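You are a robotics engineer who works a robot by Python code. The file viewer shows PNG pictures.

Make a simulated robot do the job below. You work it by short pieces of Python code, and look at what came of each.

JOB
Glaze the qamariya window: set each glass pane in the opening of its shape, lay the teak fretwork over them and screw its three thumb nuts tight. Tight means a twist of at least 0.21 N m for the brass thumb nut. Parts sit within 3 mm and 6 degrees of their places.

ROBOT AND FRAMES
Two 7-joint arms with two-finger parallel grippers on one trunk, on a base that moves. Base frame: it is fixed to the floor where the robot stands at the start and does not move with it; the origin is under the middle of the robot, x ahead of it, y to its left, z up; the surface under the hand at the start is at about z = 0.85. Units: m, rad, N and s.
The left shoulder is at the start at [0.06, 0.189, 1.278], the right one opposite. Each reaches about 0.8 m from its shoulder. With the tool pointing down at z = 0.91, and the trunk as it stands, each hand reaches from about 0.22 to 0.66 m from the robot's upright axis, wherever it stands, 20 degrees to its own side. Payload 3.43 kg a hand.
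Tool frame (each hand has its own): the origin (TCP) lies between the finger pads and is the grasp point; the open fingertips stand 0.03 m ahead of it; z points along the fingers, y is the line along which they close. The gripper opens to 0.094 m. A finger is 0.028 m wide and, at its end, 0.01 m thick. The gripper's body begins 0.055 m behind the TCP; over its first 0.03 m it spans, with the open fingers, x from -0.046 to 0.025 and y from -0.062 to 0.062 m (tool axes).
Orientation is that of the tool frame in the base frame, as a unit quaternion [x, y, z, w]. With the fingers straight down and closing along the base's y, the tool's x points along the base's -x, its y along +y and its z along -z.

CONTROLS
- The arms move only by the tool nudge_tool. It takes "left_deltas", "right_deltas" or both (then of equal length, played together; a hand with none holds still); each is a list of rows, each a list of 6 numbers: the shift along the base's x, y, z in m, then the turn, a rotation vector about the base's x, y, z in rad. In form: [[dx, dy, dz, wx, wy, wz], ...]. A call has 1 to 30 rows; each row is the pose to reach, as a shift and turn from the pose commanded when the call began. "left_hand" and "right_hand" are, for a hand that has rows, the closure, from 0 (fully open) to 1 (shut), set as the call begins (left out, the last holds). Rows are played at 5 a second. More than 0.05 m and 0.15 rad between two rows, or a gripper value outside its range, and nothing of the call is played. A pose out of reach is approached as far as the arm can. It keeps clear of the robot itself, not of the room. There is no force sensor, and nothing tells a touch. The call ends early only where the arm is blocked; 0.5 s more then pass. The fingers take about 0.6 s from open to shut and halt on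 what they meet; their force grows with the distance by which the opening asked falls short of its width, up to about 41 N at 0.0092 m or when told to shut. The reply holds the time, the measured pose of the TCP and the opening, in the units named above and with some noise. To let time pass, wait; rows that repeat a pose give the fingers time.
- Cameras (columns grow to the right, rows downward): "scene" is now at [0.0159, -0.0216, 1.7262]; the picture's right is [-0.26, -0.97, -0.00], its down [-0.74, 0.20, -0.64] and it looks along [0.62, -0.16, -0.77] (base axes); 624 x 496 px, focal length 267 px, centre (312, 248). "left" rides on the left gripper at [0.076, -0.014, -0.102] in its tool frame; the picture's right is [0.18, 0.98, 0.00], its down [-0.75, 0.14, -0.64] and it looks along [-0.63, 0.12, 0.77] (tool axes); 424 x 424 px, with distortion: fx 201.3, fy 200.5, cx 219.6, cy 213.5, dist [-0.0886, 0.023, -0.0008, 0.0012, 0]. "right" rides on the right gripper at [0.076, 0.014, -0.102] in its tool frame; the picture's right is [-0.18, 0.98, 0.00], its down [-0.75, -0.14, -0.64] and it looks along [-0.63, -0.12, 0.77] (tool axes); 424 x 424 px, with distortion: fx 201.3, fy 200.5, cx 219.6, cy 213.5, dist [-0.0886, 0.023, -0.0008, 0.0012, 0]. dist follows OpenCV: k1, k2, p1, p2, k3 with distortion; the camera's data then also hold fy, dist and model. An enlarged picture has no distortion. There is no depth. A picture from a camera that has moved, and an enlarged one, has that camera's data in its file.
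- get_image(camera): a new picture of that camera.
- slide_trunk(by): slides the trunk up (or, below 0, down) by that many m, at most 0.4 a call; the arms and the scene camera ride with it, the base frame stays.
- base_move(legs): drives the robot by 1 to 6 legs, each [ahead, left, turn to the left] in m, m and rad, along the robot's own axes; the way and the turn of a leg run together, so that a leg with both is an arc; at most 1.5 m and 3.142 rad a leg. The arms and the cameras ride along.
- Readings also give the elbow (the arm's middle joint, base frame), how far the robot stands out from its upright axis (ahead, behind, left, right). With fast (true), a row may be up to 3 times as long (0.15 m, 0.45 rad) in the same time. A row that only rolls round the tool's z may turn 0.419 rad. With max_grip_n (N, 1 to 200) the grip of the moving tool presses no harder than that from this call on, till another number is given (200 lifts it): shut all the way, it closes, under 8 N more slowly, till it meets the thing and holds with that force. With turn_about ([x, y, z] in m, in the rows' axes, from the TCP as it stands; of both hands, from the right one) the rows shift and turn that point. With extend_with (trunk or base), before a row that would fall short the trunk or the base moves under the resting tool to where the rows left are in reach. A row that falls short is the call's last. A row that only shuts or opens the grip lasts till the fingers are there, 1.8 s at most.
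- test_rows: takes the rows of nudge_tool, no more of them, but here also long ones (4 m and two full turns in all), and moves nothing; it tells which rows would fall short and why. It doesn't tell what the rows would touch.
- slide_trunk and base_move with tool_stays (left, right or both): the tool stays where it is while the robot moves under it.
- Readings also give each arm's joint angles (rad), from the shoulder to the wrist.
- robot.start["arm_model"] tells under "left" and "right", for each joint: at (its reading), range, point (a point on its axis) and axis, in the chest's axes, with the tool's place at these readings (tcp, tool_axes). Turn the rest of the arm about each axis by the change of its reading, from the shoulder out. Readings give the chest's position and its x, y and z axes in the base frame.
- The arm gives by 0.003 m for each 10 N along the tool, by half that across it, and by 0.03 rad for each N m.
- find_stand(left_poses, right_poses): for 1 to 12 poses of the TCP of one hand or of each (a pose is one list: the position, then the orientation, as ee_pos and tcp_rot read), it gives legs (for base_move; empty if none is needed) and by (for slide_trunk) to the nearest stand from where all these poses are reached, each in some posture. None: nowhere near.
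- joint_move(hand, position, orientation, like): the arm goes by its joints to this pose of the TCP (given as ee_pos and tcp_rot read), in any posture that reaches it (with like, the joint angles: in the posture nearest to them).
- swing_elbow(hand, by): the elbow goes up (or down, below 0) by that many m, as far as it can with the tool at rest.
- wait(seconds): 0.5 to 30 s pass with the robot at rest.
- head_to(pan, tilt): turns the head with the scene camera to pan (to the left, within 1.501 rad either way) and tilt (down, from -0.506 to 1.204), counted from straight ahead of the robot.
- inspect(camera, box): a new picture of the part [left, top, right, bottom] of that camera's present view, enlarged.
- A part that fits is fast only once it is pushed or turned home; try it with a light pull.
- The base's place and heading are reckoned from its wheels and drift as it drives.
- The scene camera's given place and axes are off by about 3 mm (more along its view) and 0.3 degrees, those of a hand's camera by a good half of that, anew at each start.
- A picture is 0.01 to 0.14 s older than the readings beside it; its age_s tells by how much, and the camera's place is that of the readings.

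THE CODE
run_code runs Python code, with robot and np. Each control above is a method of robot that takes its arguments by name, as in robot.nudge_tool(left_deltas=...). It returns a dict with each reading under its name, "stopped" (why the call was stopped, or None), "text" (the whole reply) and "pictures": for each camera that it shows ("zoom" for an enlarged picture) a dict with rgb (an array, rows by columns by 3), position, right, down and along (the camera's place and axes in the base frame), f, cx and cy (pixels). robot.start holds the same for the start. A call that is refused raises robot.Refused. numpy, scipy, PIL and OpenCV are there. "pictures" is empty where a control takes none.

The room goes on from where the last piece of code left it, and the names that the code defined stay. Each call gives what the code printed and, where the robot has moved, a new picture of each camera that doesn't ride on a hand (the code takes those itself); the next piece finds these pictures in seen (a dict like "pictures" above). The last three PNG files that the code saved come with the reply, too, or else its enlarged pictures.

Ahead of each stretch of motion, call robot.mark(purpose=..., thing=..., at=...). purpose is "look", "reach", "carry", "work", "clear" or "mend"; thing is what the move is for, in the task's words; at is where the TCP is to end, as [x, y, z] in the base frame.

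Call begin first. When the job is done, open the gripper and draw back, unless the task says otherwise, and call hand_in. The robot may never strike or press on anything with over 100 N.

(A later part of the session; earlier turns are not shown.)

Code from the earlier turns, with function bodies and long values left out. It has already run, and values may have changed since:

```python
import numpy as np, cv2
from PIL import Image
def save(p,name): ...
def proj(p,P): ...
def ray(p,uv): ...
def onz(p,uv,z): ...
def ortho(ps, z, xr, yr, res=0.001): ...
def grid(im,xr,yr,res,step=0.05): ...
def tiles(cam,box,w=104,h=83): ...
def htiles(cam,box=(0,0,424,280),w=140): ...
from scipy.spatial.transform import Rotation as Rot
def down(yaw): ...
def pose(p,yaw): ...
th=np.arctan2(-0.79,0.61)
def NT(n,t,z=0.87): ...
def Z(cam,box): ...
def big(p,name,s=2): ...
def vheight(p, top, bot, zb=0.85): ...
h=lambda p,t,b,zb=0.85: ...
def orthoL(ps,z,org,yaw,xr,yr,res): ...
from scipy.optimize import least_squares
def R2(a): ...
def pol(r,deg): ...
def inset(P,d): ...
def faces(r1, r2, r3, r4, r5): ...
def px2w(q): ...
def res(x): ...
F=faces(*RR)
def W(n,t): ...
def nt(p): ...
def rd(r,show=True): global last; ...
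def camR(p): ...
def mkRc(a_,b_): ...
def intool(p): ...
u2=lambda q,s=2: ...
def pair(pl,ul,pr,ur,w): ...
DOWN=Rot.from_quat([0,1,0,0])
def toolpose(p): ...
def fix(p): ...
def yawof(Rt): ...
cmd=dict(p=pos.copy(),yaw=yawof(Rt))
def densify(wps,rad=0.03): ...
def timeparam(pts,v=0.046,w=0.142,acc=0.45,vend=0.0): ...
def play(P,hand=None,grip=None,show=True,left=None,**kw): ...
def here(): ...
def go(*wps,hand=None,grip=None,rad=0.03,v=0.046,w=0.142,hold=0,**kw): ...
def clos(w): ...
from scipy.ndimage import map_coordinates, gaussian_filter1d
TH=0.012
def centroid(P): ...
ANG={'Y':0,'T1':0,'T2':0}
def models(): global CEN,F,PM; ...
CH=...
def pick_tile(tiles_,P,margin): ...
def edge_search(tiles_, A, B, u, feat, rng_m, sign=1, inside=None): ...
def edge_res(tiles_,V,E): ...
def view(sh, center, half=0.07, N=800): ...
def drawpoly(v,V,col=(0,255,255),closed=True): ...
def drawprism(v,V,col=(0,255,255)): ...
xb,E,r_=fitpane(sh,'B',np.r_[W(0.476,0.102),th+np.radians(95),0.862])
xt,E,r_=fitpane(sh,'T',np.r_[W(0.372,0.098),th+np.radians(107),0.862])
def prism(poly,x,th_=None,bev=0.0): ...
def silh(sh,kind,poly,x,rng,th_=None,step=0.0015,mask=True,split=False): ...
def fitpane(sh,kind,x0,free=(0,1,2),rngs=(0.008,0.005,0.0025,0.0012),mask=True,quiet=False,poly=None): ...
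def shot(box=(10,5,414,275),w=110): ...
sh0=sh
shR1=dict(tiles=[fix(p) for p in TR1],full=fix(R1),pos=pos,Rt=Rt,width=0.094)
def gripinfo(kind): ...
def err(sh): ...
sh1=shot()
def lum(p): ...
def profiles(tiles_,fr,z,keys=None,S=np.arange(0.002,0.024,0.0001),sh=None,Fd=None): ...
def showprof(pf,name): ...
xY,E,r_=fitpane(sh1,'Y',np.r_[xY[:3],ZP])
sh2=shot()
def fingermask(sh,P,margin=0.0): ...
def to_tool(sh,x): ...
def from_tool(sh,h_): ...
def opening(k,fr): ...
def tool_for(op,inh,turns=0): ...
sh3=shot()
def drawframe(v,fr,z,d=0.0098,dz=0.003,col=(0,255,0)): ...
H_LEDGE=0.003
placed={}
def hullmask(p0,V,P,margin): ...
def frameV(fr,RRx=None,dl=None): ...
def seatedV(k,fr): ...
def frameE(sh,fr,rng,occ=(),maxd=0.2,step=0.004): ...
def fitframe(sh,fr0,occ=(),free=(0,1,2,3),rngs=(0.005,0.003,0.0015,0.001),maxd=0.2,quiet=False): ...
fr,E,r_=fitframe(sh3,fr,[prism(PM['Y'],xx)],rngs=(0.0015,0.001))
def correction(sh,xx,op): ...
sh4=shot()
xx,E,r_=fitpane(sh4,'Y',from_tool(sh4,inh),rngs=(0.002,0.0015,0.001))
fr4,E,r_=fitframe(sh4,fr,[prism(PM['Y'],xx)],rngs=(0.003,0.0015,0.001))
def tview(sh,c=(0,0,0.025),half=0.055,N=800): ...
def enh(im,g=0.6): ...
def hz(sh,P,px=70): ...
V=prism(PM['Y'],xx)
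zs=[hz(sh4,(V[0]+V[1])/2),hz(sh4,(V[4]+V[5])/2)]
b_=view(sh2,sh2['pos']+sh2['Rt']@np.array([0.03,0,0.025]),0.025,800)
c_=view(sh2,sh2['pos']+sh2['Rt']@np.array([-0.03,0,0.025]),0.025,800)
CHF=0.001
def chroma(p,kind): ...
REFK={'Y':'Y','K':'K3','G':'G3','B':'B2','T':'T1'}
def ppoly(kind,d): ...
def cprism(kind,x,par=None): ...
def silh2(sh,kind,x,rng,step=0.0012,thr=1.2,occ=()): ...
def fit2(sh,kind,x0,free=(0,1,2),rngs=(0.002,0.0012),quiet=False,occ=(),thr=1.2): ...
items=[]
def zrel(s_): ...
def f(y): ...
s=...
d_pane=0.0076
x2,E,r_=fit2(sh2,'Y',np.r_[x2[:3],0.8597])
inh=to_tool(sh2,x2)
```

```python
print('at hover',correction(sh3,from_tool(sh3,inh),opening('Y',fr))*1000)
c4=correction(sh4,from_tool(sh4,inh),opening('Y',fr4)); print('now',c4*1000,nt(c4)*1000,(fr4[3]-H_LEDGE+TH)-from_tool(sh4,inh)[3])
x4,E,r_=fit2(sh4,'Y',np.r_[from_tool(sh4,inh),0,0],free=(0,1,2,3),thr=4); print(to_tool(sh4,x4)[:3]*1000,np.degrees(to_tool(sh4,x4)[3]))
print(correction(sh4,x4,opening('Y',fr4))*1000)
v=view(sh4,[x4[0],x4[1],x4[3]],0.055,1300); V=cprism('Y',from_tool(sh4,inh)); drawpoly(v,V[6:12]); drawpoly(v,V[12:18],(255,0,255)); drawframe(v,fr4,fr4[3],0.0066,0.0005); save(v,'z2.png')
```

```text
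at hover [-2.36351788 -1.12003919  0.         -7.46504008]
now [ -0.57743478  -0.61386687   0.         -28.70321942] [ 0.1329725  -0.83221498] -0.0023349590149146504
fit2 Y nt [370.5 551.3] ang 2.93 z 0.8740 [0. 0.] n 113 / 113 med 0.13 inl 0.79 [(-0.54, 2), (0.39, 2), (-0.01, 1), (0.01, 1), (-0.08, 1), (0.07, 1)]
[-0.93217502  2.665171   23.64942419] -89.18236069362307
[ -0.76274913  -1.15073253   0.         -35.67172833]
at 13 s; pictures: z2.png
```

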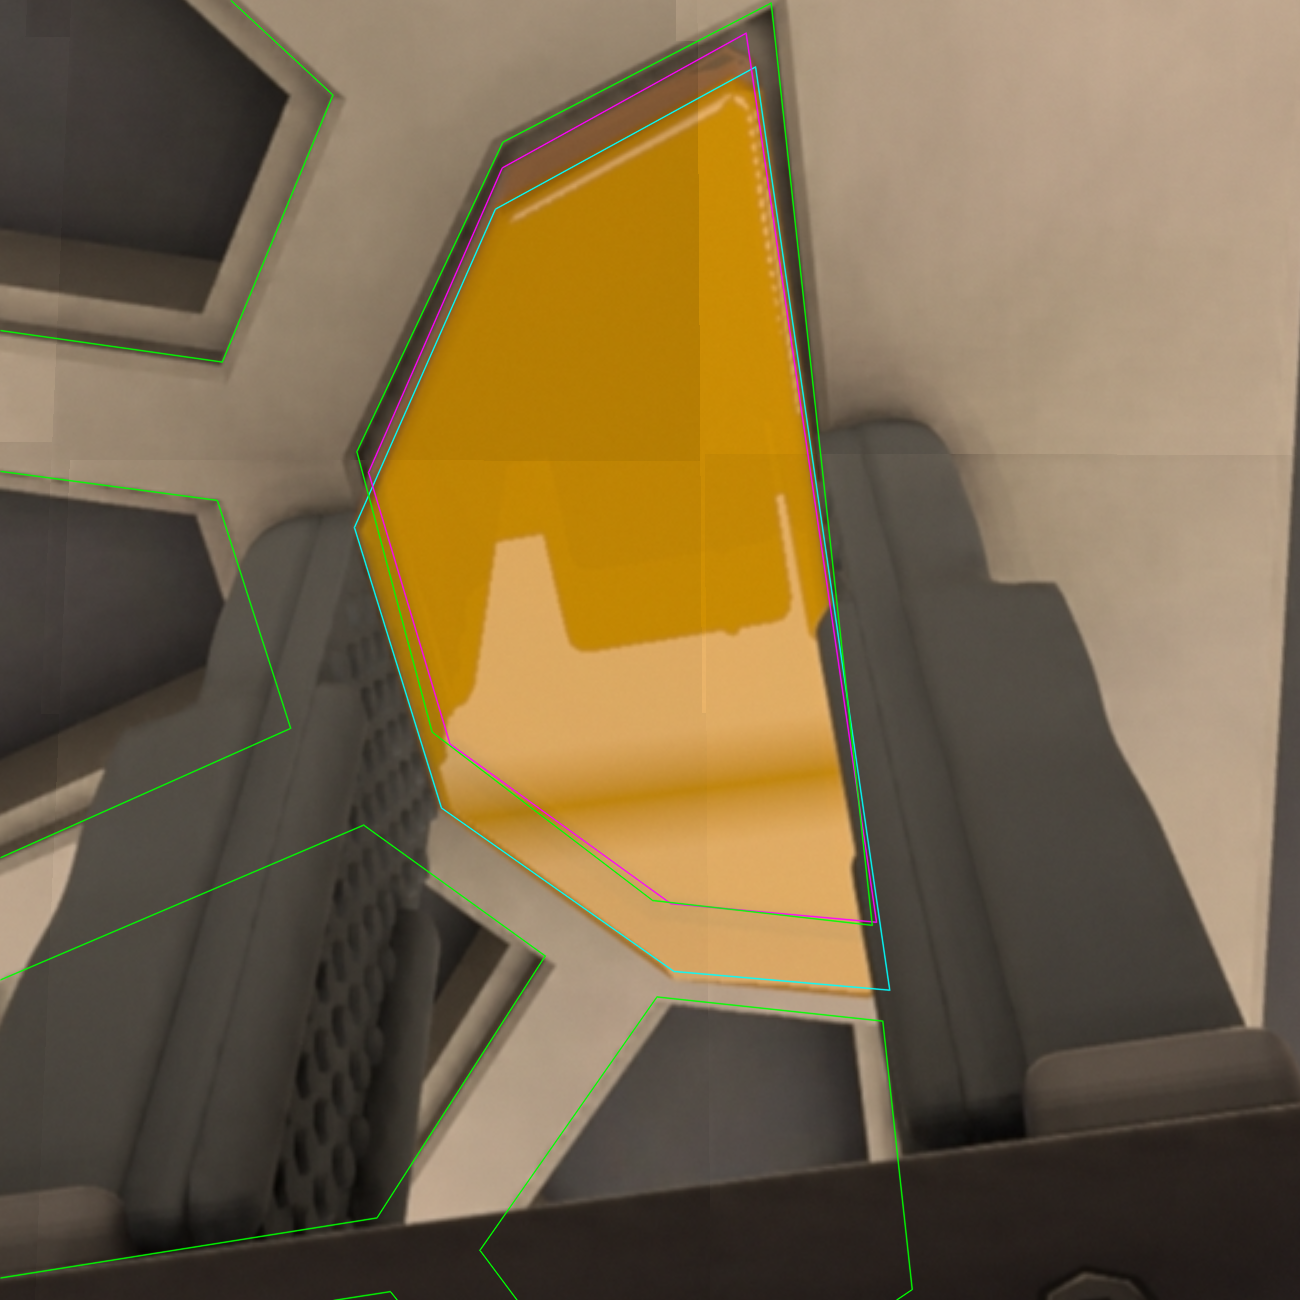

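```python
robot.mark(purpose='mend',thing='yellow glass pane',at=[0.664,0.040,0.894])
h0=here(); cc=np.array([-0.0006,-0.0006,0,-0.027])
P=np.array([h0+[0,0,0.004,0]+0.3*cc,h0+[0,0,0.0045,0]+cc,h0+[0,0,0.003,0]+cc,h0+[0,0,0.0002,0]+cc])
play(P)
sh5=shot(); print(err(sh5)*1000)
x5=from_tool(sh5,inh)
fr5,E,r_=fitframe(sh5,fr,[prism(PM['Y'],x5)],rngs=(0.003,0.0015,0.001))
print(correction(sh5,x5,opening('Y',fr5))*1000,(fr5[3]-H_LEDGE+TH)-x5[3])
v=view(sh5,[x5[0],x5[1],x5[3]],0.055,1000); save(v,'z1.png')
```

```text
t 14.5 pos [0.6643 0.0401 0.8954] yaw(tab) 90.61 z-axis [-0.0012 -0.0025] w 0.0373 j [-0.066, 0.843, 0.632, 1.518, -0.009, 0.15, -0.609] stopped None
[-1.66199629  2.12507402  2.40746649  1.71691903]
frame nt [346.9 549.3] ang 0.93 z 0.8602 [] n 144 / 301 med|r| 0.07 mean 0.02 inl 1.00
[-0.44415565 -0.14700156  0.         -3.1444804 ] -0.0021856475378607687
at 15 s; pictures: scene, z1.png
```

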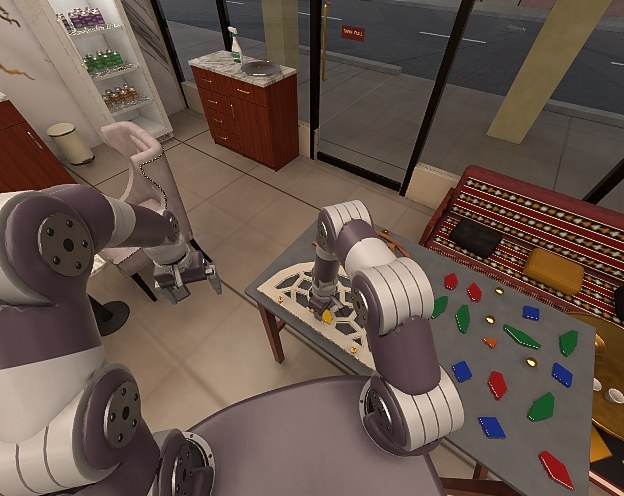

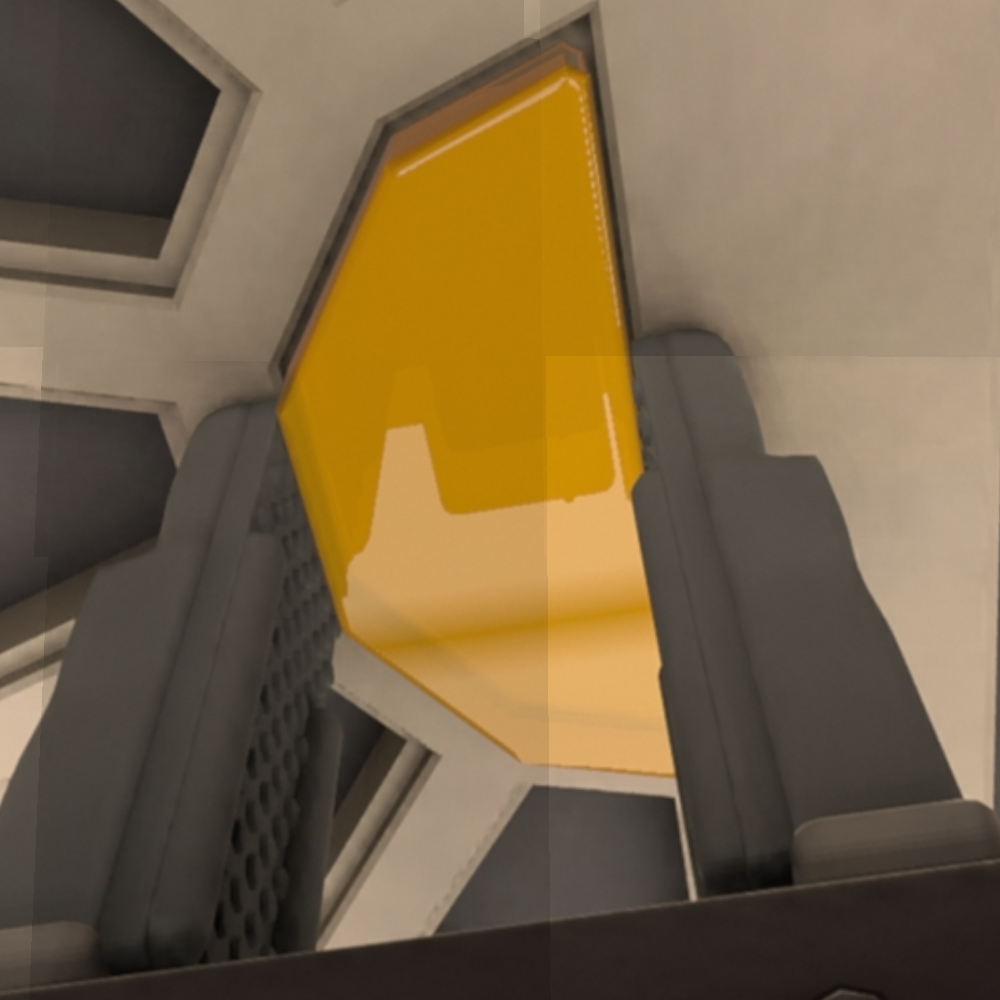

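```python
r=rd(robot.wait(seconds=0.5))
sh6=shot(); print(err(sh6)*1000,sh6['full']['age_s'])
x6=from_tool(sh6,inh)
fr6,E,r_=fitframe(sh6,fr,[prism(PM['Y'],x6)],rngs=(0.003,0.0015,0.001))
print(correction(sh6,x6,opening('Y',fr6))*1000,(fr6[3]-H_LEDGE+TH)-x6[3])
V=prism(PM['Y'],x6)
zs=[hz(sh6,(V[0]+V[1])/2),hz(sh6,(V[4]+V[5])/2)]
big(np.hstack([zs[0]['rgb'],zs[1]['rgb']]),'z1.png',2.2)
for s_,f_ in ((sh3,fr),(sh4,fr4),(sh5,fr5),(sh6,fr6)):
    f6,_,_=fitframe(s_,np.r_[f_,0,0],[prism(PM['Y'],from_tool(s_,inh))],free=range(6),rngs=(0.001,),quiet=True)
    Rm=(Rot.from_rotvec([f6[4],f6[5],0])*Rot.from_euler('z',f6[2])).as_matrix()
    print(np.round((s_['pos']-f6[[0,1,3]])@Rm*1000,2),np.round(s_['Rt'][:,2]@Rm,4),np.round(s_['cmd'],4))
```

```text
t 15.0 pos [0.6643 0.0401 0.8953] yaw(tab) 90.61 z-axis [-0.0019 -0.0007] w 0.0372 j [-0.065, 0.843, 0.632, 1.518, -0.003, 0.152, -0.613] stopped None
[-1.70771502  2.05105428  2.28621012  1.28322276] 0.09
frame nt [346.9 549.2] ang 0.95 z 0.8602 [] n 144 / 301 med|r| 0.08 mean 0.01 inl 1.00
[-0.45703098 -0.1280108   0.         -2.43507974] -0.001986870993013534
[26.78  1.87 53.52] [-2.4e-03 -7.0e-04 -1.0e+00] [0.6674 0.0395 0.9139 0.6775]
[2.595e+01 3.000e-02 3.565e+01] [ 8.0e-04  7.5e-03 -1.0e+00] [0.6655 0.039  0.8933 0.695 ]
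[26.23 -0.19 35.53] [ 0.0013  0.0018 -1.    ] [0.6649 0.0384 0.8935 0.668 ]
[26.28 -0.21 35.36] [ 3.0e-04  1.9e-03 -1.0e+00] [0.6649 0.0384 0.8935 0.668 ]
at 15 s; pictures: scene, z1.png
```

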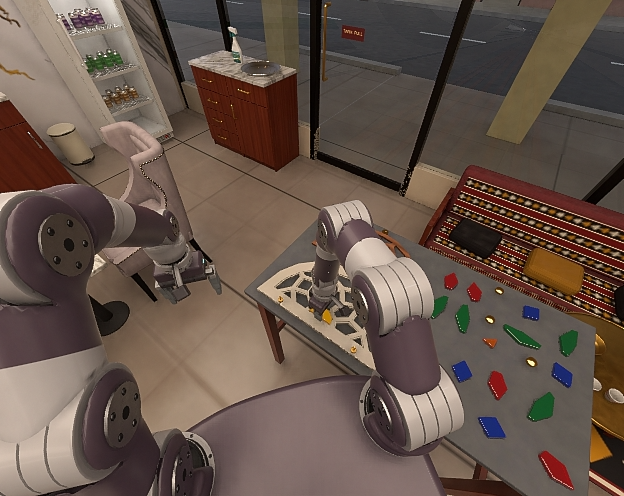

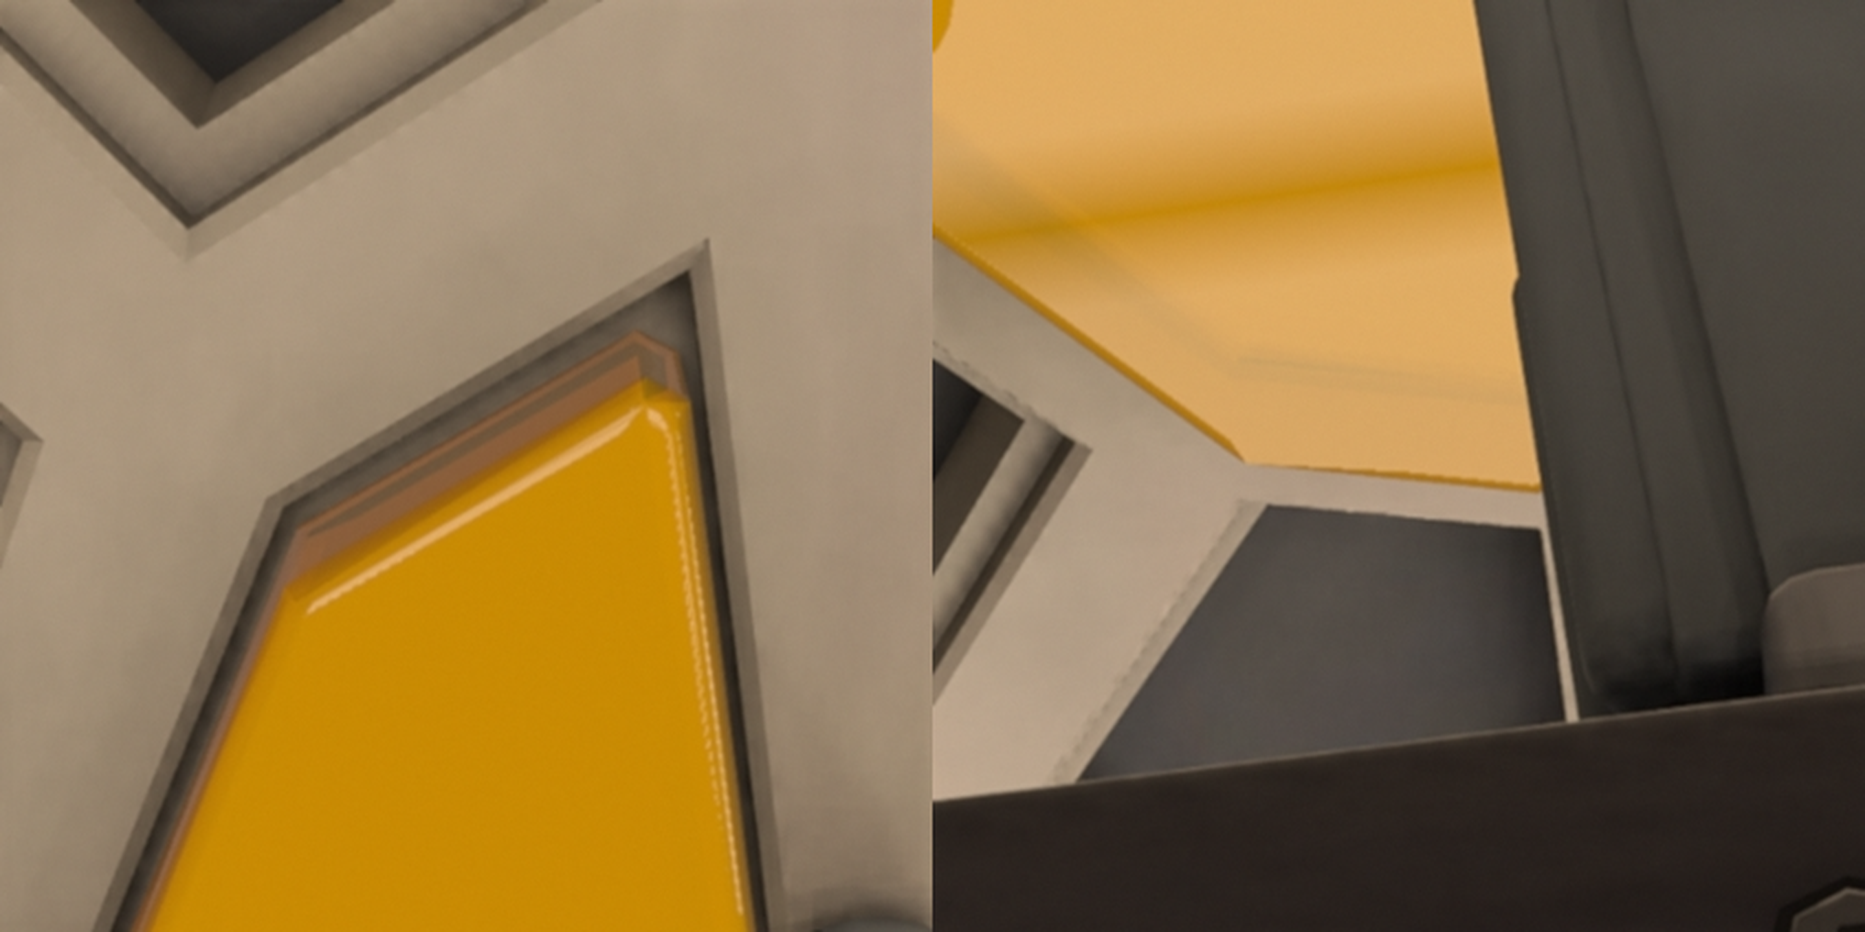

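```python
robot.mark(purpose='clear',thing='yellow glass pane',at=[0.664,0.040,0.945])
play(here()[None],hand=clos(0.047))
sh7=shot(); print(err(sh7)*1000)
fr7,E,r_=fitframe(sh7,fr,[prism(PM['Y'],x6)],rngs=(0.003,0.0015,0.001))
print('tool over frame',sh7['pos'][2]-fr7[3])
x7,E,r_=fit2(sh7,'Y',np.r_[opening('Y',fr7),fr7[3]+0.0105],free=(0,1,2,3),thr=4,rngs=(0.0015,0.001,0.0008)); print('top over frame',x7[3]-fr7[3],(x7[:3]-opening('Y',fr7))*1000)
V=prism(PM['Y'],x7)
zs=[hz(sh7,(V[0]+V[1])/2),hz(sh7,(V[4]+V[5])/2)]
big(np.hstack([zs[0]['rgb'],zs[1]['rgb']]),'z1.png',2.2)
v=view(sh7,[x7[0],x7[1],x7[3]],0.055,1300); V=cprism('Y',np.r_[opening('Y',fr7),fr7[3]+0.009]); drawpoly(v,V[6:12]); save(v,'z2.png')
```

```text
t 15.6 pos [0.6646 0.0398 0.8959] yaw(tab) 90.61 z-axis [ 0.0007 -0.0019] w 0.0469 j [-0.066, 0.845, 0.632, 1.515, -0.005, 0.15, -0.611] stopped None
[-0.26480389  2.25489477  1.44595337  0.29841328]
frame nt [347.1 549.7] ang 0.86 z 0.8601 [] n 142 / 299 med|r| 0.05 mean -0.02 inl 1.00
tool over frame 0.03481447027997764
fit2 Y nt [371.  550.7] ang 0.96 z 0.8696 [] n 157 / 157 med 0.06 inl 0.89 [(-0.36, 2), (0.66, 2), (-0.01, 1), (-0.01, 1), (-0.05, 1), (0.01, 1)]
top over frame 0.009450254660068769 [0.63293044 0.3030997  1.62149172]
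at 16 s; pictures: scene, z1.png, z2.png
```

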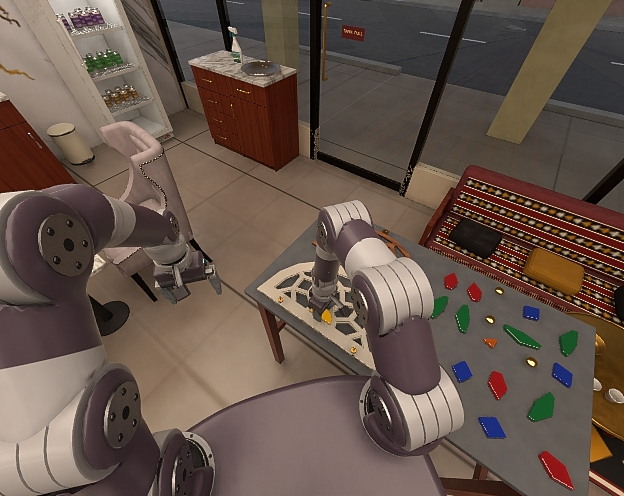

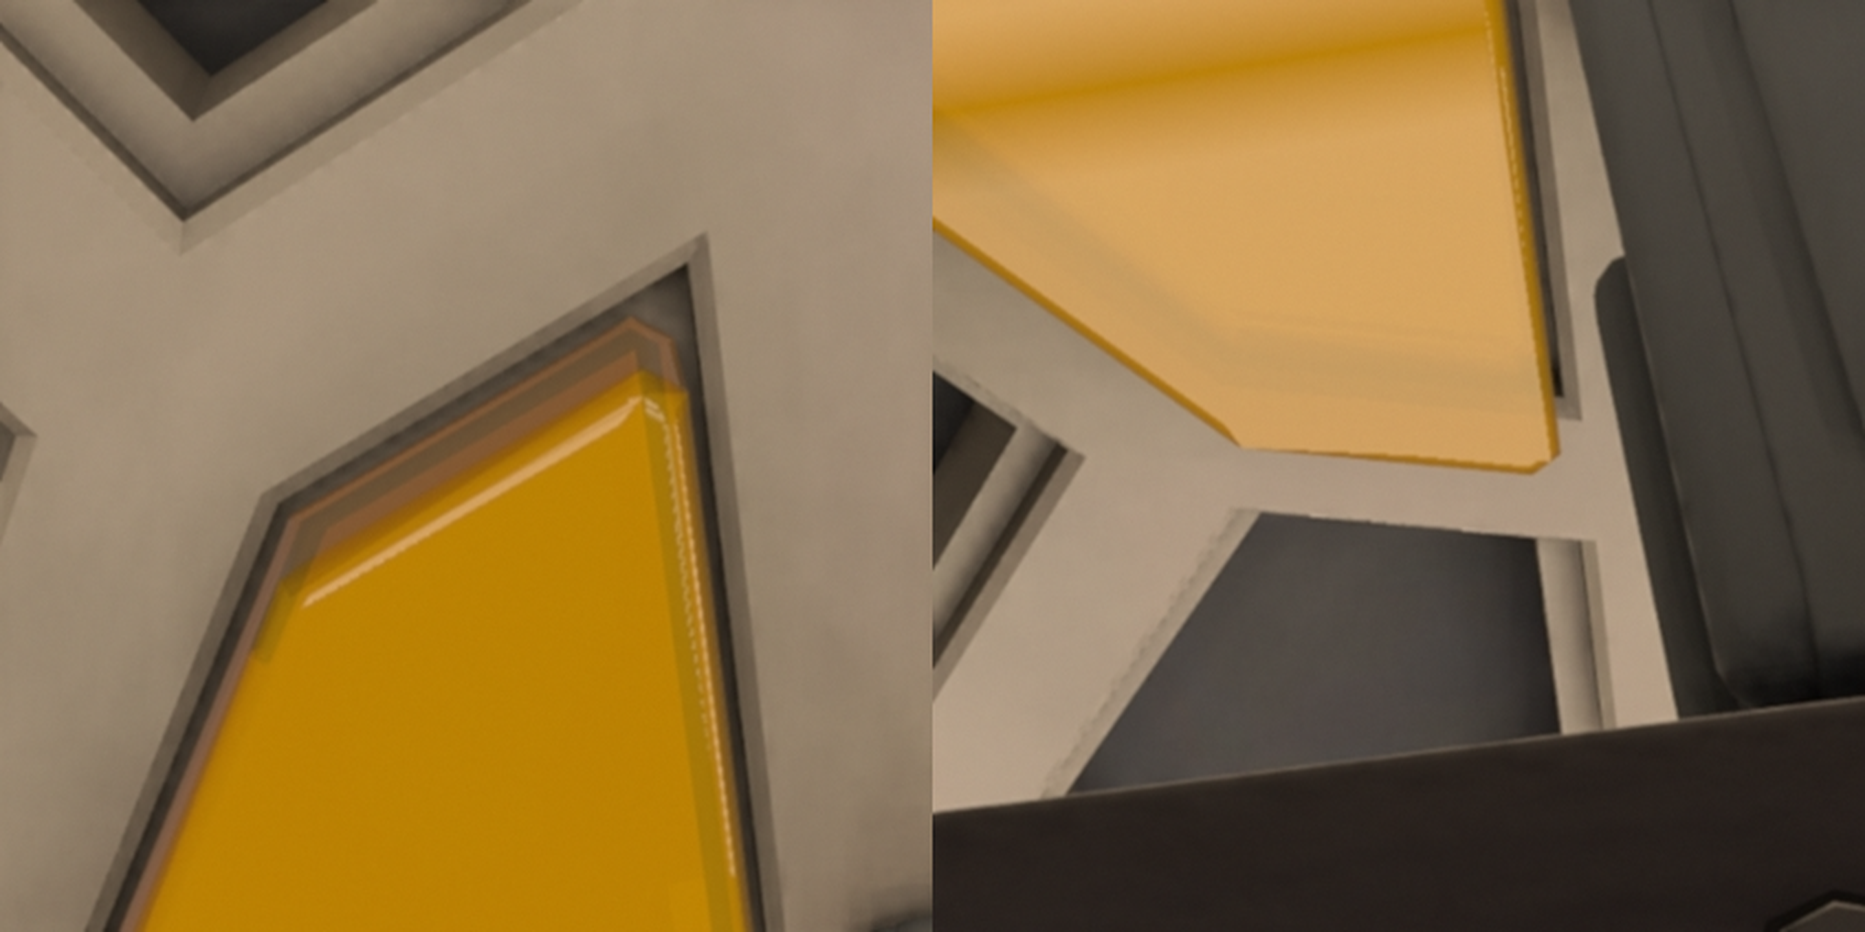

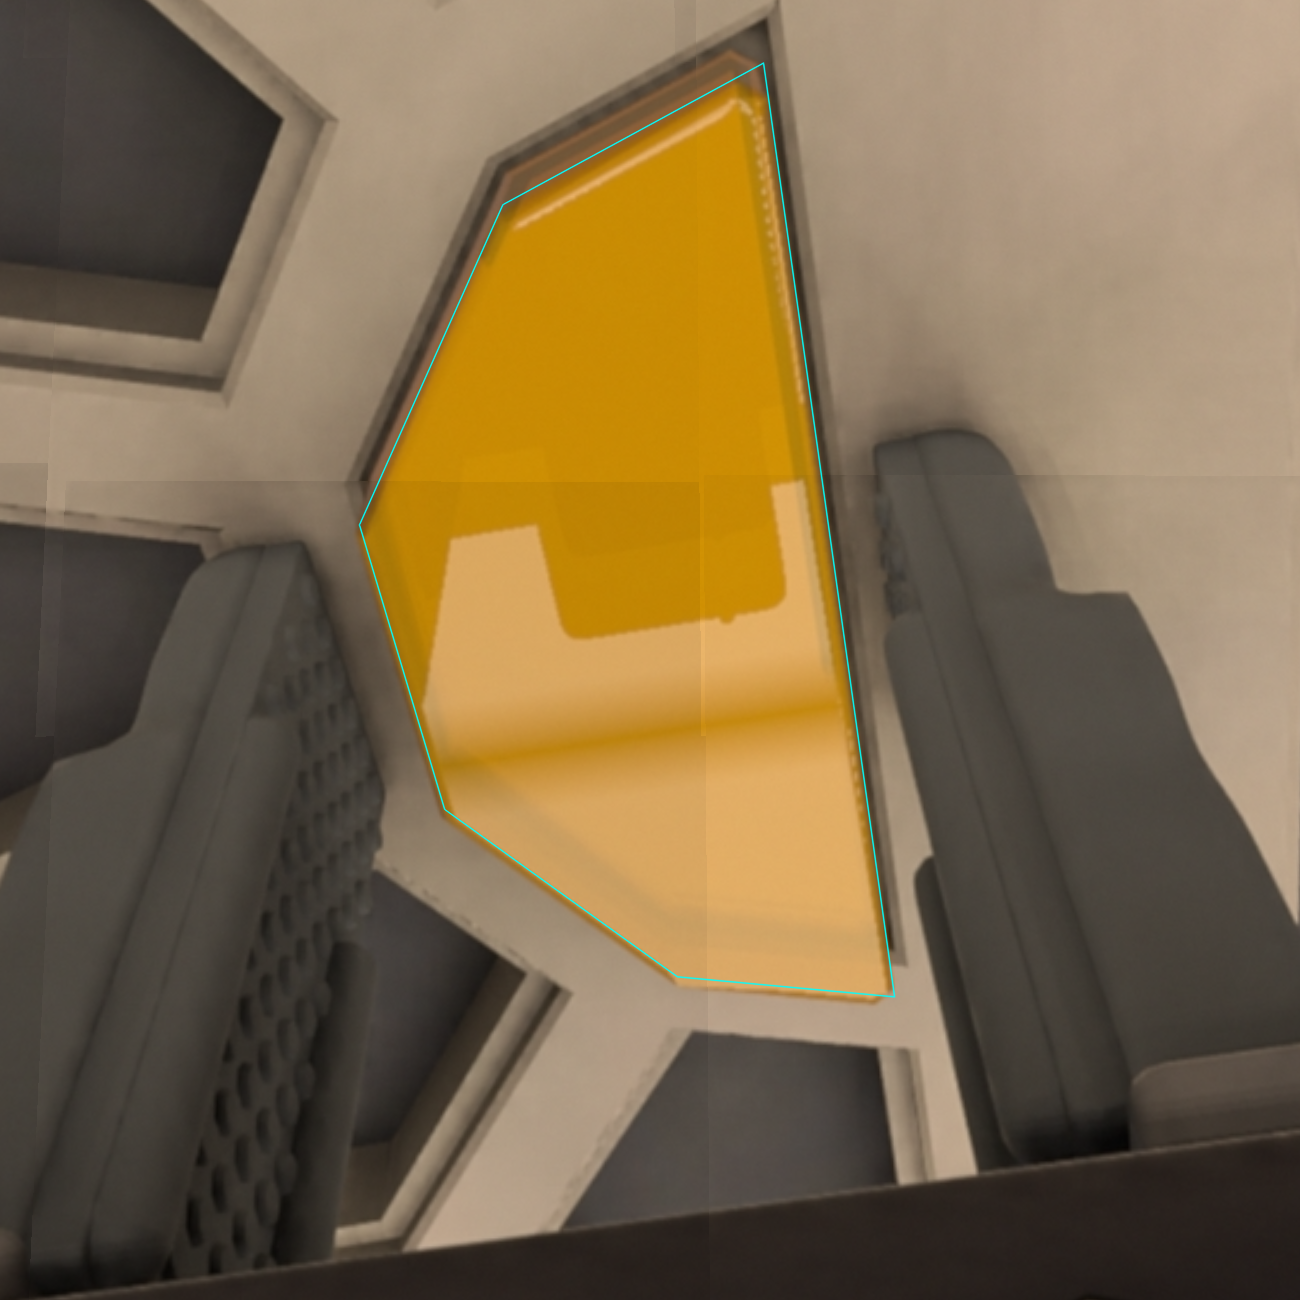

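```python
placed['Y']=x7[:3]-opening('Y',fr7)
FRW=np.array([*np.mean([f_[:2] for f_ in (fr,fr5,fr7)],0),np.mean([f_[2] for f_ in (fr,fr5,fr7)]),0.8606]); ZP=0.859
def classify(o):
    hsv=cv2.cvtColor(cv2.GaussianBlur(o,(0,0),1),cv2.COLOR_RGB2HSV_FULL).astype(float); H=hsv[...,0]*360/256; S=hsv[...,1]/255; V=hsv[...,2]
    return {'K':((H<9)|(H>340))&(S>0.3)&(V>50),'T':(H>=9)&(H<30)&(S>0.38)&(V>80),'G':(H>70)&(H<170)&(S>0.15)&(V>35),'B':(H>205)&(H<275)&(S>0.15)&(V>45)}
def detect(sh,kind,center,half,z,res=0.0007,single=True):
    o=orthoL([sh['full']]+sh['tiles'],z,center,0.0,(-half,half),(-half,half),res); m=classify(o)[kind].astype(np.uint8)
    m=cv2.morphologyEx(m,cv2.MORPH_CLOSE,np.ones((5,5),np.uint8))
    xs=np.arange(half,-half,-res); X,Y=np.meshgrid(xs,xs,indexing='ij'); P=np.c_[X.ravel()+center[0],Y.ravel()+center[1],np.full(X.size,z)]
    valid=(o.sum(2)>0)
    if 'pos' in sh: valid&=~fingermask(sh,P).reshape(X.shape)
    img=np.where(valid,m*2.0-1,0).astype(np.float32); cam=sh['full']['position']; off=(cam[:2]-center)/(cam[2]-z)*TH*0.7
    K=int(0.07/res); best=[]
    for a in np.radians(np.arange(0,180 if kind=='B' else 360,4)):
        Q=PM[kind]@R2(a).T; Q=np.r_[Q,Q+off]; uv=np.c_[K-Q[:,1]/res,K-Q[:,0]/res]; t=np.zeros((2*K+1,2*K+1),np.float32)
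        cv2.fillConvexPoly(t,cv2.convexHull(np.round(uv).astype(np.int32)),1); t2=cv2.dilate(t,np.ones((7,7)))-t
        sc=cv2.filter2D(img,-1,(t-0.5*t2)/t.sum(),borderType=cv2.BORDER_CONSTANT)
        if single: sc=sc-1.5*np.hypot(X,Y)
        i=np.unravel_index(np.argmax(sc),sc.shape); best.append((sc[i],X[i]+center[0],Y[i]+center[1],a))
    b_=max(best); return np.array([b_[1],b_[2],b_[3],z]),b_[0]
def sceneshot(box):
    return dict(tiles=tiles('scene',box),full=robot.get_image(camera='scene')['pictures']['scene'])
SS=sceneshot([420,255,620,496])
guess=dict(KA=(.471,.217),TA=(.368,.1),BA=(.473,.104),KB=(.5,.01),BB=(.376,-.007),KC=(.378,-.155),GA=(.646,.24),GB=(.657,.155),TB=(.62,.055),GC=(.70,-.02),GD=(.51,-.11),BC=(.643,-.148),BD=(.815,-.03),GE=(.77,-.15),KD=(.78,.24),KE=(.785,.15))
PANE={}
for k,(n_,t_) in guess.items():
    try:
        x0,sc=detect(SS,k[0],W(n_,t_),0.075,0.860); print(k,round(sc,2),end=' ')
        if sc>0.6: x1,E,r_=fit2(SS,k[0],x0,rngs=(0.003,0.002),thr=3); PANE[k]=x1
        else: print()
    except Exception as e: print(k,e)
xr=(0.26,0.9);yr=(-0.25,0.35)
o=orthoL([SS['full']]+SS['tiles'],0.86,(0,0),th,xr,yr,0.0006); Image.fromarray(grid(o,xr,yr,0.0006)).save('o.png')
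```

```text
KA -0.3 
TA -0.24 
BA 1.05 fit2 B nt [472.7  97.2] ang 96.45 z 0.8600 [] n 140 / 140 med 0.13 inl 0.99 [(0.08, 1), (0.24, 1), (0.08, 2), (0.26, 2)]
KB 1.04 fit2 K nt [498.4   1.4] ang 194.70 z 0.8600 [] n 151 / 151 med 0.05 inl 1.00 [(0.01, 2), (0.11, 2), (0.06, 1), (0.02, 1), (0.31, 1)]
BB 1.05 fit2 B nt [375.4 -12. ] ang 177.38 z 0.8600 [] n 140 / 140 med 0.28 inl 0.66 [(0.48, 1), (0.13, 2), (0.49, 2), (0.12, 1)]
KC 1.05 fit2 K nt [ 378.  -162.6] ang 243.28 z 0.8600 [] n 151 / 151 med 0.05 inl 1.00 [(0.11, 2), (-0.01, 2), (0.03, 1), (0.07, 1), (-0.08, 2)]
GA 0.76 fit2 G nt [645.1 234.1] ang 261.81 z 0.8600 [] n 147 / 192 med 0.28 inl 0.67 [None, (0.93, 2), (0.35, 2), (0.02, 1), (-0.01, 1), (0.29, 1)]
GB 1.03 fit2 G nt [652.5 148.6] ang 281.95 z 0.8600 [] n 192 / 192 med 0.30 inl 0.69 [(0.23, 2), (0.63, 2), (0.27, 1), (0.3, 1), (0.01, 1), (0.58, 2)]
TB 1.09 fit2 T nt [619.6  49.2] ang 212.46 z 0.8600 [] n 87 / 87 med 0.03 inl 1.00 [(0.03, 1), (0.03, 2), (0.01, 1)]
GC 1.02 fit2 G nt [697.6 -28.2] ang 354.88 z 0.8600 [] n 192 / 192 med 0.06 inl 0.90 [(0.03, 2), (0.54, 1), (0.06, 1), (0.1, 1), (0.49, 2), (0.06, 2)]
GD 1.04 fit2 G nt [ 508.9 -115.7] ang 68.68 z 0.8600 [] n 191 / 192 med 0.62 inl 0.34 [(0.59, 1), (0.12, 1), (1.09, 2), (0.29, 2), (0.81, 2), (0.57, 1)]
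BC 1.05 fit2 B nt [ 644.7 -151. ] ang 128.29 z 0.8600 [] n 140 / 140 med 0.06 inl 1.00 [(0.04, 1), (0.11, 2), (0.04, 2), (0.1, 1)]
BD 1.04 fit2 B nt [815.7 -39.3] ang 57.67 z 0.8600 [] n 140 / 140 med 0.11 inl 1.00 [(0.11, 1), (0.11, 1), (0.11, 2), (0.1, 2)]
GE 1.05 fit2 G nt [ 774.  -156.2] ang 260.40 z 0.8600 [] n 192 / 192 med 0.29 inl 0.85 [(0.31, 2), (0.45, 2), (0.23, 1), (0.21, 1), (0.27, 1), (0.33, 2)]
KD 1.05 fit2 K nt [778.2 232.4] ang 363.12 z 0.8600 [] n 151 / 151 med 0.24 inl 0.79 [(0.73, 2), (0.12, 1), (0.3, 1), (0.17, 2), (0.16, 2)]
KE 1.04 fit2 K nt [781.5 145.3] ang 379.39 z 0.8600 [] n 151 / 151 med 0.15 inl 0.99 [(0.17, 1), (0.11, 1), (0.16, 1), (0.1, 2), (0.18, 2)]
at 16 s; pictures: o.png
```

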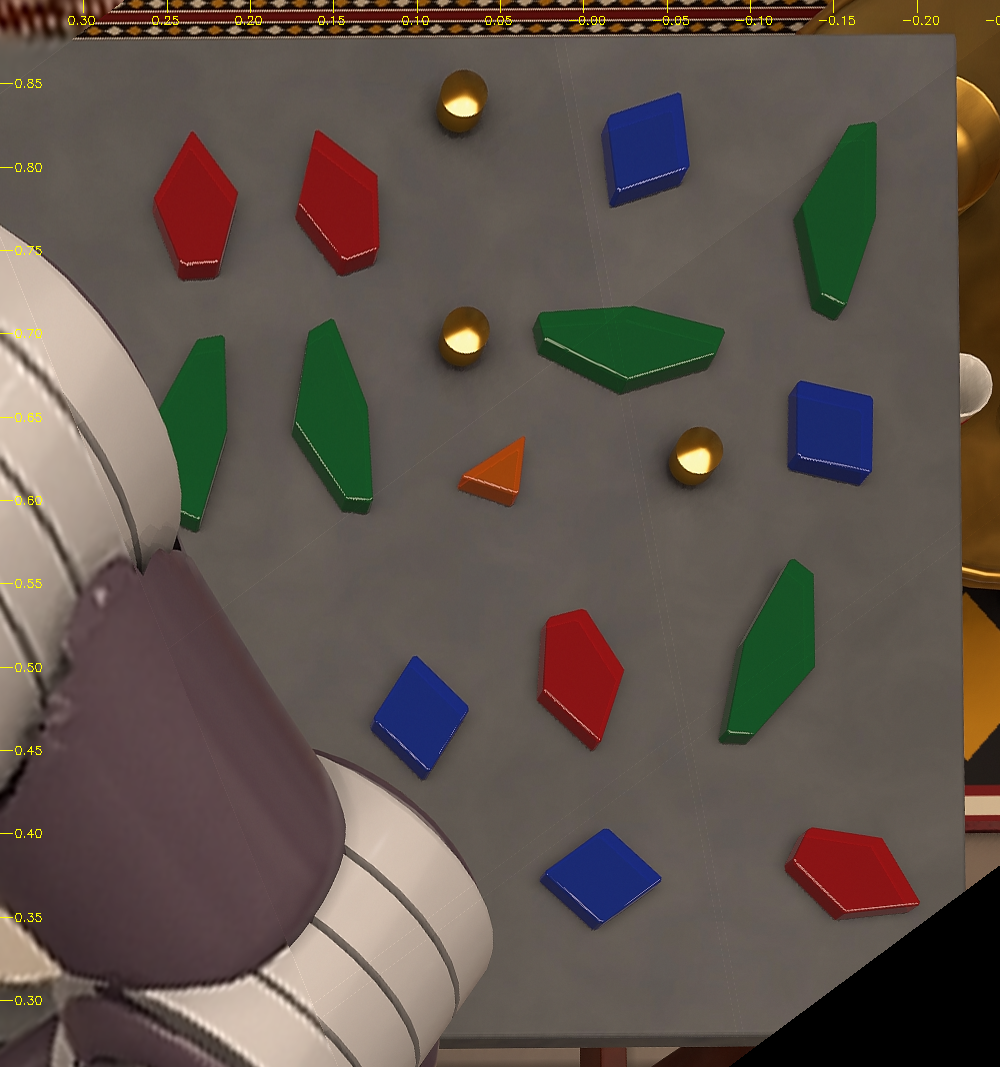

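```python
for k in PANE: PANE[k][:2]+=W(0.006,0.0046); PANE[k][3]=ZP
PANE['TA']=fit2(sh1,'T',items[4][2])[0]
x0,sc=detect(shR1,'K',W(.477,.213),0.07,ZP); PANE['KA']=fit2(shR1,'K',x0)[0]; print(sc)
SHO=np.array(last['chest position'][:2])+np.array([0.0587,-0.188]); print(nt(SHO))
import itertools
def az(p): d=np.asarray(p[:2])-SHO; return np.arctan2(d[1],d[0])
def gripangles(kind):
    if kind=='B':
        a=gripinfo('B')[1]; return [a+np.pi/2,a-np.pi/2,-a+np.pi/2,-a-np.pi/2]
    return [np.pi/2,-np.pi/2]
LIM=np.radians(158)
def options(pn,on):
    x=PANE[pn]; op=opening(on,FRW); out=[]
    for ga in gripangles(pn[0]):
        for m in (-2,-1,0,1):
            y0=x[2]+ga+2*np.pi*m
            if abs(y0-az(x))>LIM: continue
            for m2 in np.arange(-2,2.1,0.5 if pn[0]=='B' else 1):
                y1=op[2]+ga+2*np.pi*m2
                if abs(y1-az(op))<LIM: out.append((y0,y1,ga))
    return out
def cost(p,q,dy): return max(np.linalg.norm(p[:2]-q[:2])/0.046,abs(dy)/0.142)+0.1*abs(dy)/0.142
def plan(groups,p0,y0):
    beam=[(0,p0,y0,[])]
    for ps,os_ in groups:
        for _ in ps:
            nb=[]
            for c0,p,y,seq in beam:
                for pn in ps:
                    for on in os_:
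                        if any(s_[0]==pn or s_[1]==on for s_ in seq): continue
                        op=opening(on,FRW)
                        for ya,yb,ga in options(pn,on):
                            nb.append((c0+cost(p,PANE[pn],ya-y)+cost(PANE[pn],op,yb-ya),op,yb,seq+[(pn,on,ya,yb,ga)]))
            best={}
            for e in sorted(nb,key=lambda e:e[0]): best.setdefault((frozenset(s_[0] for s_ in e[3]),frozenset(s_[1] for s_ in e[3]),e[3][-1][1],round(e[2],2)),e)
            beam=list(best.values())
    return beam[0]
b_=plan([(['TA','TB'],['T1','T2']),(['KA','KB','KC'],['K3','K4','K5']),(['GA','GB','GD'],['G3','G4','G5']),(['BA','BB'],['B3','B4'])],cmd['p'],cmd['yaw'])
SEQ=b_[3]; print(b_[0])
for pn,on,ya,yb,ga in SEQ: print(pn,on,np.round(np.degrees([ya-th,yb-th,ga,ya-az(PANE[pn]),yb-az(opening(on,FRW))])),round(np.linalg.norm(PANE[pn][:2]-SHO),3),round(np.linalg.norm(opening(on,FRW)[:2]-SHO),3))
for k in 'YKGBT': print(k,gripinfo(k))
```

```text
fit2 T nt [373.   97.3] ang 110.80 z 0.8600 [] n 87 / 87 med 0.01 inl 1.00 [(0.0, 1), (-0.0, 1), (-0.01, 2)]
fit2 K nt [473.9 211.7] ang 57.53 z 0.8590 [] n 151 / 151 med 0.12 inl 0.92 [(0.32, 2), (-0.04, 1), (0.15, 1), (0.09, 1), (-0.06, 2)]
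1.0278740232918666
[0.17238084 0.26120777]
278.9025400687369
TA T2 [  21.  -89.  -90.   60. -156.] 0.259 0.476
TB T1 [-58.  91.  90. -33.  55.] 0.498 0.239
KB K5 [105. -17. -90. 142. -79.] 0.419 0.431
KA K4 [ -32.  -53.  -90.  -23. -107.] 0.306 0.428
KC K3 [-27.  91.  90.  36.  44.] 0.47 0.397
GD G5 [-21. -17. -90.  26. -81.] 0.506 0.523
GA G3 [-8. 91. 90. -5. 52.] 0.479 0.466
GB G4 [ 12. 127.  90.  24.  76.] 0.498 0.518
BB B3 [  48.   70. -129.  100.   23.] 0.34 0.461
BA B4 [ 46.   4. -51.  73. -53.] 0.345 0.485
Y (array([0.00267276, 0.        ]), 0.0, np.float64(0.0377310357094284))
K (array([0.00477052, 0.        ]), 0.0, np.float64(0.0818357204170155))
G (array([-0.00269394, -0.        ]), 0.0, np.float64(0.045267721467945665))
B (array([9.93016305e-07, 8.11067601e-07]), np.float64(0.684884243896853), np.float64(0.04595963932133004))
T (array([0.00478681, 0.        ]), 0.0, np.float64(0.02872085898488267))
at 16 s; pictures: none, as the robot has not moved
```

```python
EM=np.array([-0.002,0.0016,0.001,-0.001]); ZG=0.8822; ZC=0.945; ZH=0.912; ZA=0.925
NAME={'Y':'yellow','T':'orange triangular','K':'red','G':'green','B':'blue'}
def gripof(kind,ga,shift=0.0):
    a=ga-np.pi/2; ax=np.array([np.cos(a),np.sin(a)]); s_=PM[kind]@ax
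    return ax*(s_.max()+s_.min())/2+np.array([-ax[1],ax[0]])*shift, s_.max()-s_.min()
def wrapto(a,ref,per=2*np.pi): return ref+(a-ref+per/2)%per-per/2
def L3(p): return [round(float(v),4) for v in p[:3]]
job={}
def overlay(sh,kind,x,fr=None,half=0.06,N=620,lines=True):
    v=view(sh,[x[0],x[1],x[3]],half,N); V=cprism(kind,x); n=len(V)//4
    if lines:
        drawpoly(v,V[n:2*n]); drawpoly(v,V[2*n:3*n],(255,0,255))
        if fr is not None: drawframe(v,fr,fr[3])
    return v['rgb']
def fitz(sh,kind,x0,wsize,rngs=(0.003,0.0015,0.001),thr=1.2):
    xa,_,_=fit2(sh,kind,x0,rngs=rngs,quiet=True,thr=thr); xs,E,r_=fit2(sh,kind,xa,free=(0,1,2,3),rngs=(0.0012,0.001),quiet=True,thr=thr)
    xm=xa+(xs-xa)*wsize; x,E,r_=fit2(sh,kind,xm,rngs=(0.001,),thr=thr); print('   size says dz %.1f mm'%((xs[3]-xa[3])*1000)); return x,E,r_
def reach(pn,on,ya,yb,ga,shift=0.0):
    global job
    kind=pn[0]; g,w=gripof(kind,ga,shift); job=dict(pn=pn,on=on,ya=ya,yb=yb,ga=ga,kind=kind,g=g,w=w,ims=[],shift=shift,name=NAME[kind]+' glass pane')
    x=PANE[pn]; gp=x[:2]+R2(x[2])@g; tg=np.r_[gp,ZA,ya]-EM; h0=here()
    robot.mark(purpose='reach',thing=job['name'],at=L3(np.r_[gp,0.883]))
    go(np.r_[h0[:2],0.942,h0[3]],np.r_[tg[:2],0.942,tg[3]],tg,rad=0.04)
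    look_pane()
def look_pane():
    kind=job['kind']; sh=shot(); x=PANE[job['pn']]
    x0,sc=detect(sh,kind,x[:2],0.085,ZP,res=0.0006); x0[3]=sh['pos'][2]-(sh['cmd'][2]+EM[2]-ZP)*0.5-(sh['pos'][2]-ZP)*0.5
    x0[2]=wrapto(x0[2],x[2],np.pi if kind=='B' else 2*np.pi)
    x1,E,r_=fitz(sh,kind,x0,0.3); job.update(sh_a=sh,xa=x1)
    job['okA']=np.mean(abs(r_)<0.4)>0.7 and len(r_)>45
    print('score %.2f moved'%sc,np.round((x1-x)[:3]*[1000,1000,57.3],1),'err',np.round(err(sh)*1000,1),job['okA']); job['ims'].append(overlay(sh,kind,x1,half=0.075))
def grip(force=15):
    assert job['okA']; sh=job['sh_a']; x=job['xa']; kind=job['kind']; gp=x[:2]+R2(x[2])@job['g']; h0=here()
    tg=np.r_[h0[:2]+gp-sh['pos'][:2],ZG,h0[3]+wrapto(x[2]+job['ga']-sh['yaw'],0)]
    robot.mark(purpose='reach',thing=job['name'],at=L3(tg+EM))
    far=np.linalg.norm(tg[:2]-h0[:2])>0.008 or abs(tg[3]-h0[3])>0.15
    go(np.r_[tg[:2],ZG+0.022,tg[3]],tg,hand=clos(min(0.094,job['w']+0.02)),v=0.02 if far else 0.014,rad=0.012,show=False)
    play(here()[None],hand=1.0,grip=force)
    sh=shot(); x0=x.copy(); x0[:2]=x[:2]+sh['pos'][:2]-gp; x0[3]=sh['pos'][2]-(ZG+EM[2]-ZP)
    x1,E,r_=fitz(sh,kind,x0,0.5 if kind=='T' else 0.7); inh=to_tool(sh,x1); job.update(sh_g=sh,inh=inh)
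    job['okG']=np.mean(abs(r_)<0.4)>0.75 and abs(sh['width']-job['w'])<0.005
    print('in hand',np.round(inh[:3]*1000,2),'ang err %.2f'%np.degrees(wrapto(inh[3]+job['ga'],0)),'w',sh['width'],round(job['w'],4),job['okG']); job['ims'].append(overlay(sh,kind,x1))
def carry():
    assert job['okG']; inh=job['inh']; op=opening(job['on'],FRW); kind=job['kind']
    yaw=wrapto(op[2]-inh[3],job['yb'],np.pi if kind=='B' else 2*np.pi); Rt=(Rot.from_euler('z',yaw)*DOWN).as_matrix()
    tg=np.r_[op[:2]-(Rt@inh[:3])[:2],ZH,yaw]-EM; h0=here()
    robot.mark(purpose='carry',thing=job['name'],at=L3(np.r_[tg[:2]+EM[:2],0.894]))
    go(np.r_[h0[:2],ZC,h0[3]],np.r_[tg[:2],ZC,tg[3]],tg,rad=0.04)
    look_place()
def corr(sh,x,fr):
    op=opening(job['on'],fr); op[2]=wrapto(op[2],x[2],np.pi if job['kind']=='B' else 2*np.pi); return correction(sh,x,op),(fr[3]-H_LEDGE+TH)-x[3]
def look_place(tag='h'):
    kind=job['kind']; sh=shot(); x=from_tool(sh,job['inh'])
    x1,E,r_=fit2(sh,kind,x,rngs=(0.0012,0.0008),thr=3 if kind in 'YTK' else 1.5); dv=(to_tool(sh,x1)-job['inh'])*[1000,1000,1000,57.3]
    fr,E,r_=fitframe(sh,FRW,[prism(PM[kind],x)]); cr,dz=corr(sh,x,fr)
    job.update({'sh_'+tag:sh,'fr_'+tag:fr,'cr':cr,'dz':dz,'dv':dv}); job['okH']=np.mean(abs(r_)<0.4)>0.8 and len(r_)>40 and np.abs(dv[:2]).max()<0.6 and abs(dv[3])<1.2
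    print('slip',np.round(dv,2),'corr',np.round(cr*[1000,1000,1000,57.3],2),'dz %.1f'%(dz*1000),job['okH']); job['ims'].append(overlay(sh,kind,x,fr,half=0.075))
def lower(extra=0.0012):
    assert job['okH']; h0=here(); cr,dz=job['cr'],job['dz']
    go(h0+cr+[0,0,dz+0.011,0],h0+cr+[0,0,dz-extra,0],v=0.009,rad=0.004,show=False)
    look_place('s'); job['okS']=np.abs(job['cr'][:2]).max()<0.0008 and job['dz']>-0.002
def release(gap=0.0055):
    kind=job['kind']; robot.mark(purpose='clear',thing=job['name'],at=L3(np.r_[here()[:2]+EM[:2],0.942]))
    play(here()[None],hand=clos(job['w']+gap),show=False)
    sh=shot(); x=from_tool(sh,job['inh']); fr,E,r_=fitframe(sh,job['fr_s'],[prism(PM[kind],x)],rngs=(0.003,0.0015,0.001))
    op=opening(job['on'],fr); op[2]=wrapto(op[2],x[2],np.pi if kind=='B' else 2*np.pi)
    x1,E,r_=fit2(sh,kind,np.r_[op,fr[3]+0.009],thr=3,rngs=(0.0015,0.001,0.0008)); x2,E,r_=fit2(sh,kind,x1,free=(0,1,2,3),thr=3,rngs=(0.0008,),quiet=True)
    placed[job['on']]=np.r_[R2(-fr[2])@(x1[:2]-op[:2]),x1[2]-op[2]]; job.update(sh_r=sh,fr_r=fr)
    print('PLACED',job['on'],'off',np.round(placed[job['on']]*[1000,1000,57.3],2),'top over frame %.1f'%((x2[3]-fr[3])*1000),'w',sh['width'])
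    job['ims'].append(overlay(sh,kind,x1,lines=False)); PANE.pop(job['pn'],None); DONE[job['on']]=job
DONE={}
def show(name='z1.png',idx=None):
    ims=job['ims'] if idx is None else [job['ims'][i] for i in idx]
    if len(ims)>3:
        ims=ims+[np.zeros_like(ims[0])]*(-len(ims)%3); im=np.vstack([np.hstack(ims[i:i+3]) for i in range(0,len(ims),3)])
    else: im=np.hstack(ims)
    Image.fromarray(im).save(name)
reach(*SEQ[0]); show()
```

```text
t 18.7 pos [ 0.308  -0.2311  0.9246] yaw(tab) 21.11 z-axis [0.0011 0.0039] w 0.0472 j [1.574, 0.506, 0.937, 1.778, -0.035, -0.073, -1.009] stopped None
fit2 T nt [375.2  97.3] ang 110.97 z 0.8599 [] n 87 / 87 med 0.10 inl 1.00 [(-0.09, 1), (-0.1, 1), (-0.1, 2)]
   size says dz 1.9 mm
score 1.09 moved [ 1.3 -1.7  0.2] err [-1.7  2.1  1.6  5.9] True
at 19 s; pictures: scene, z1.png
```

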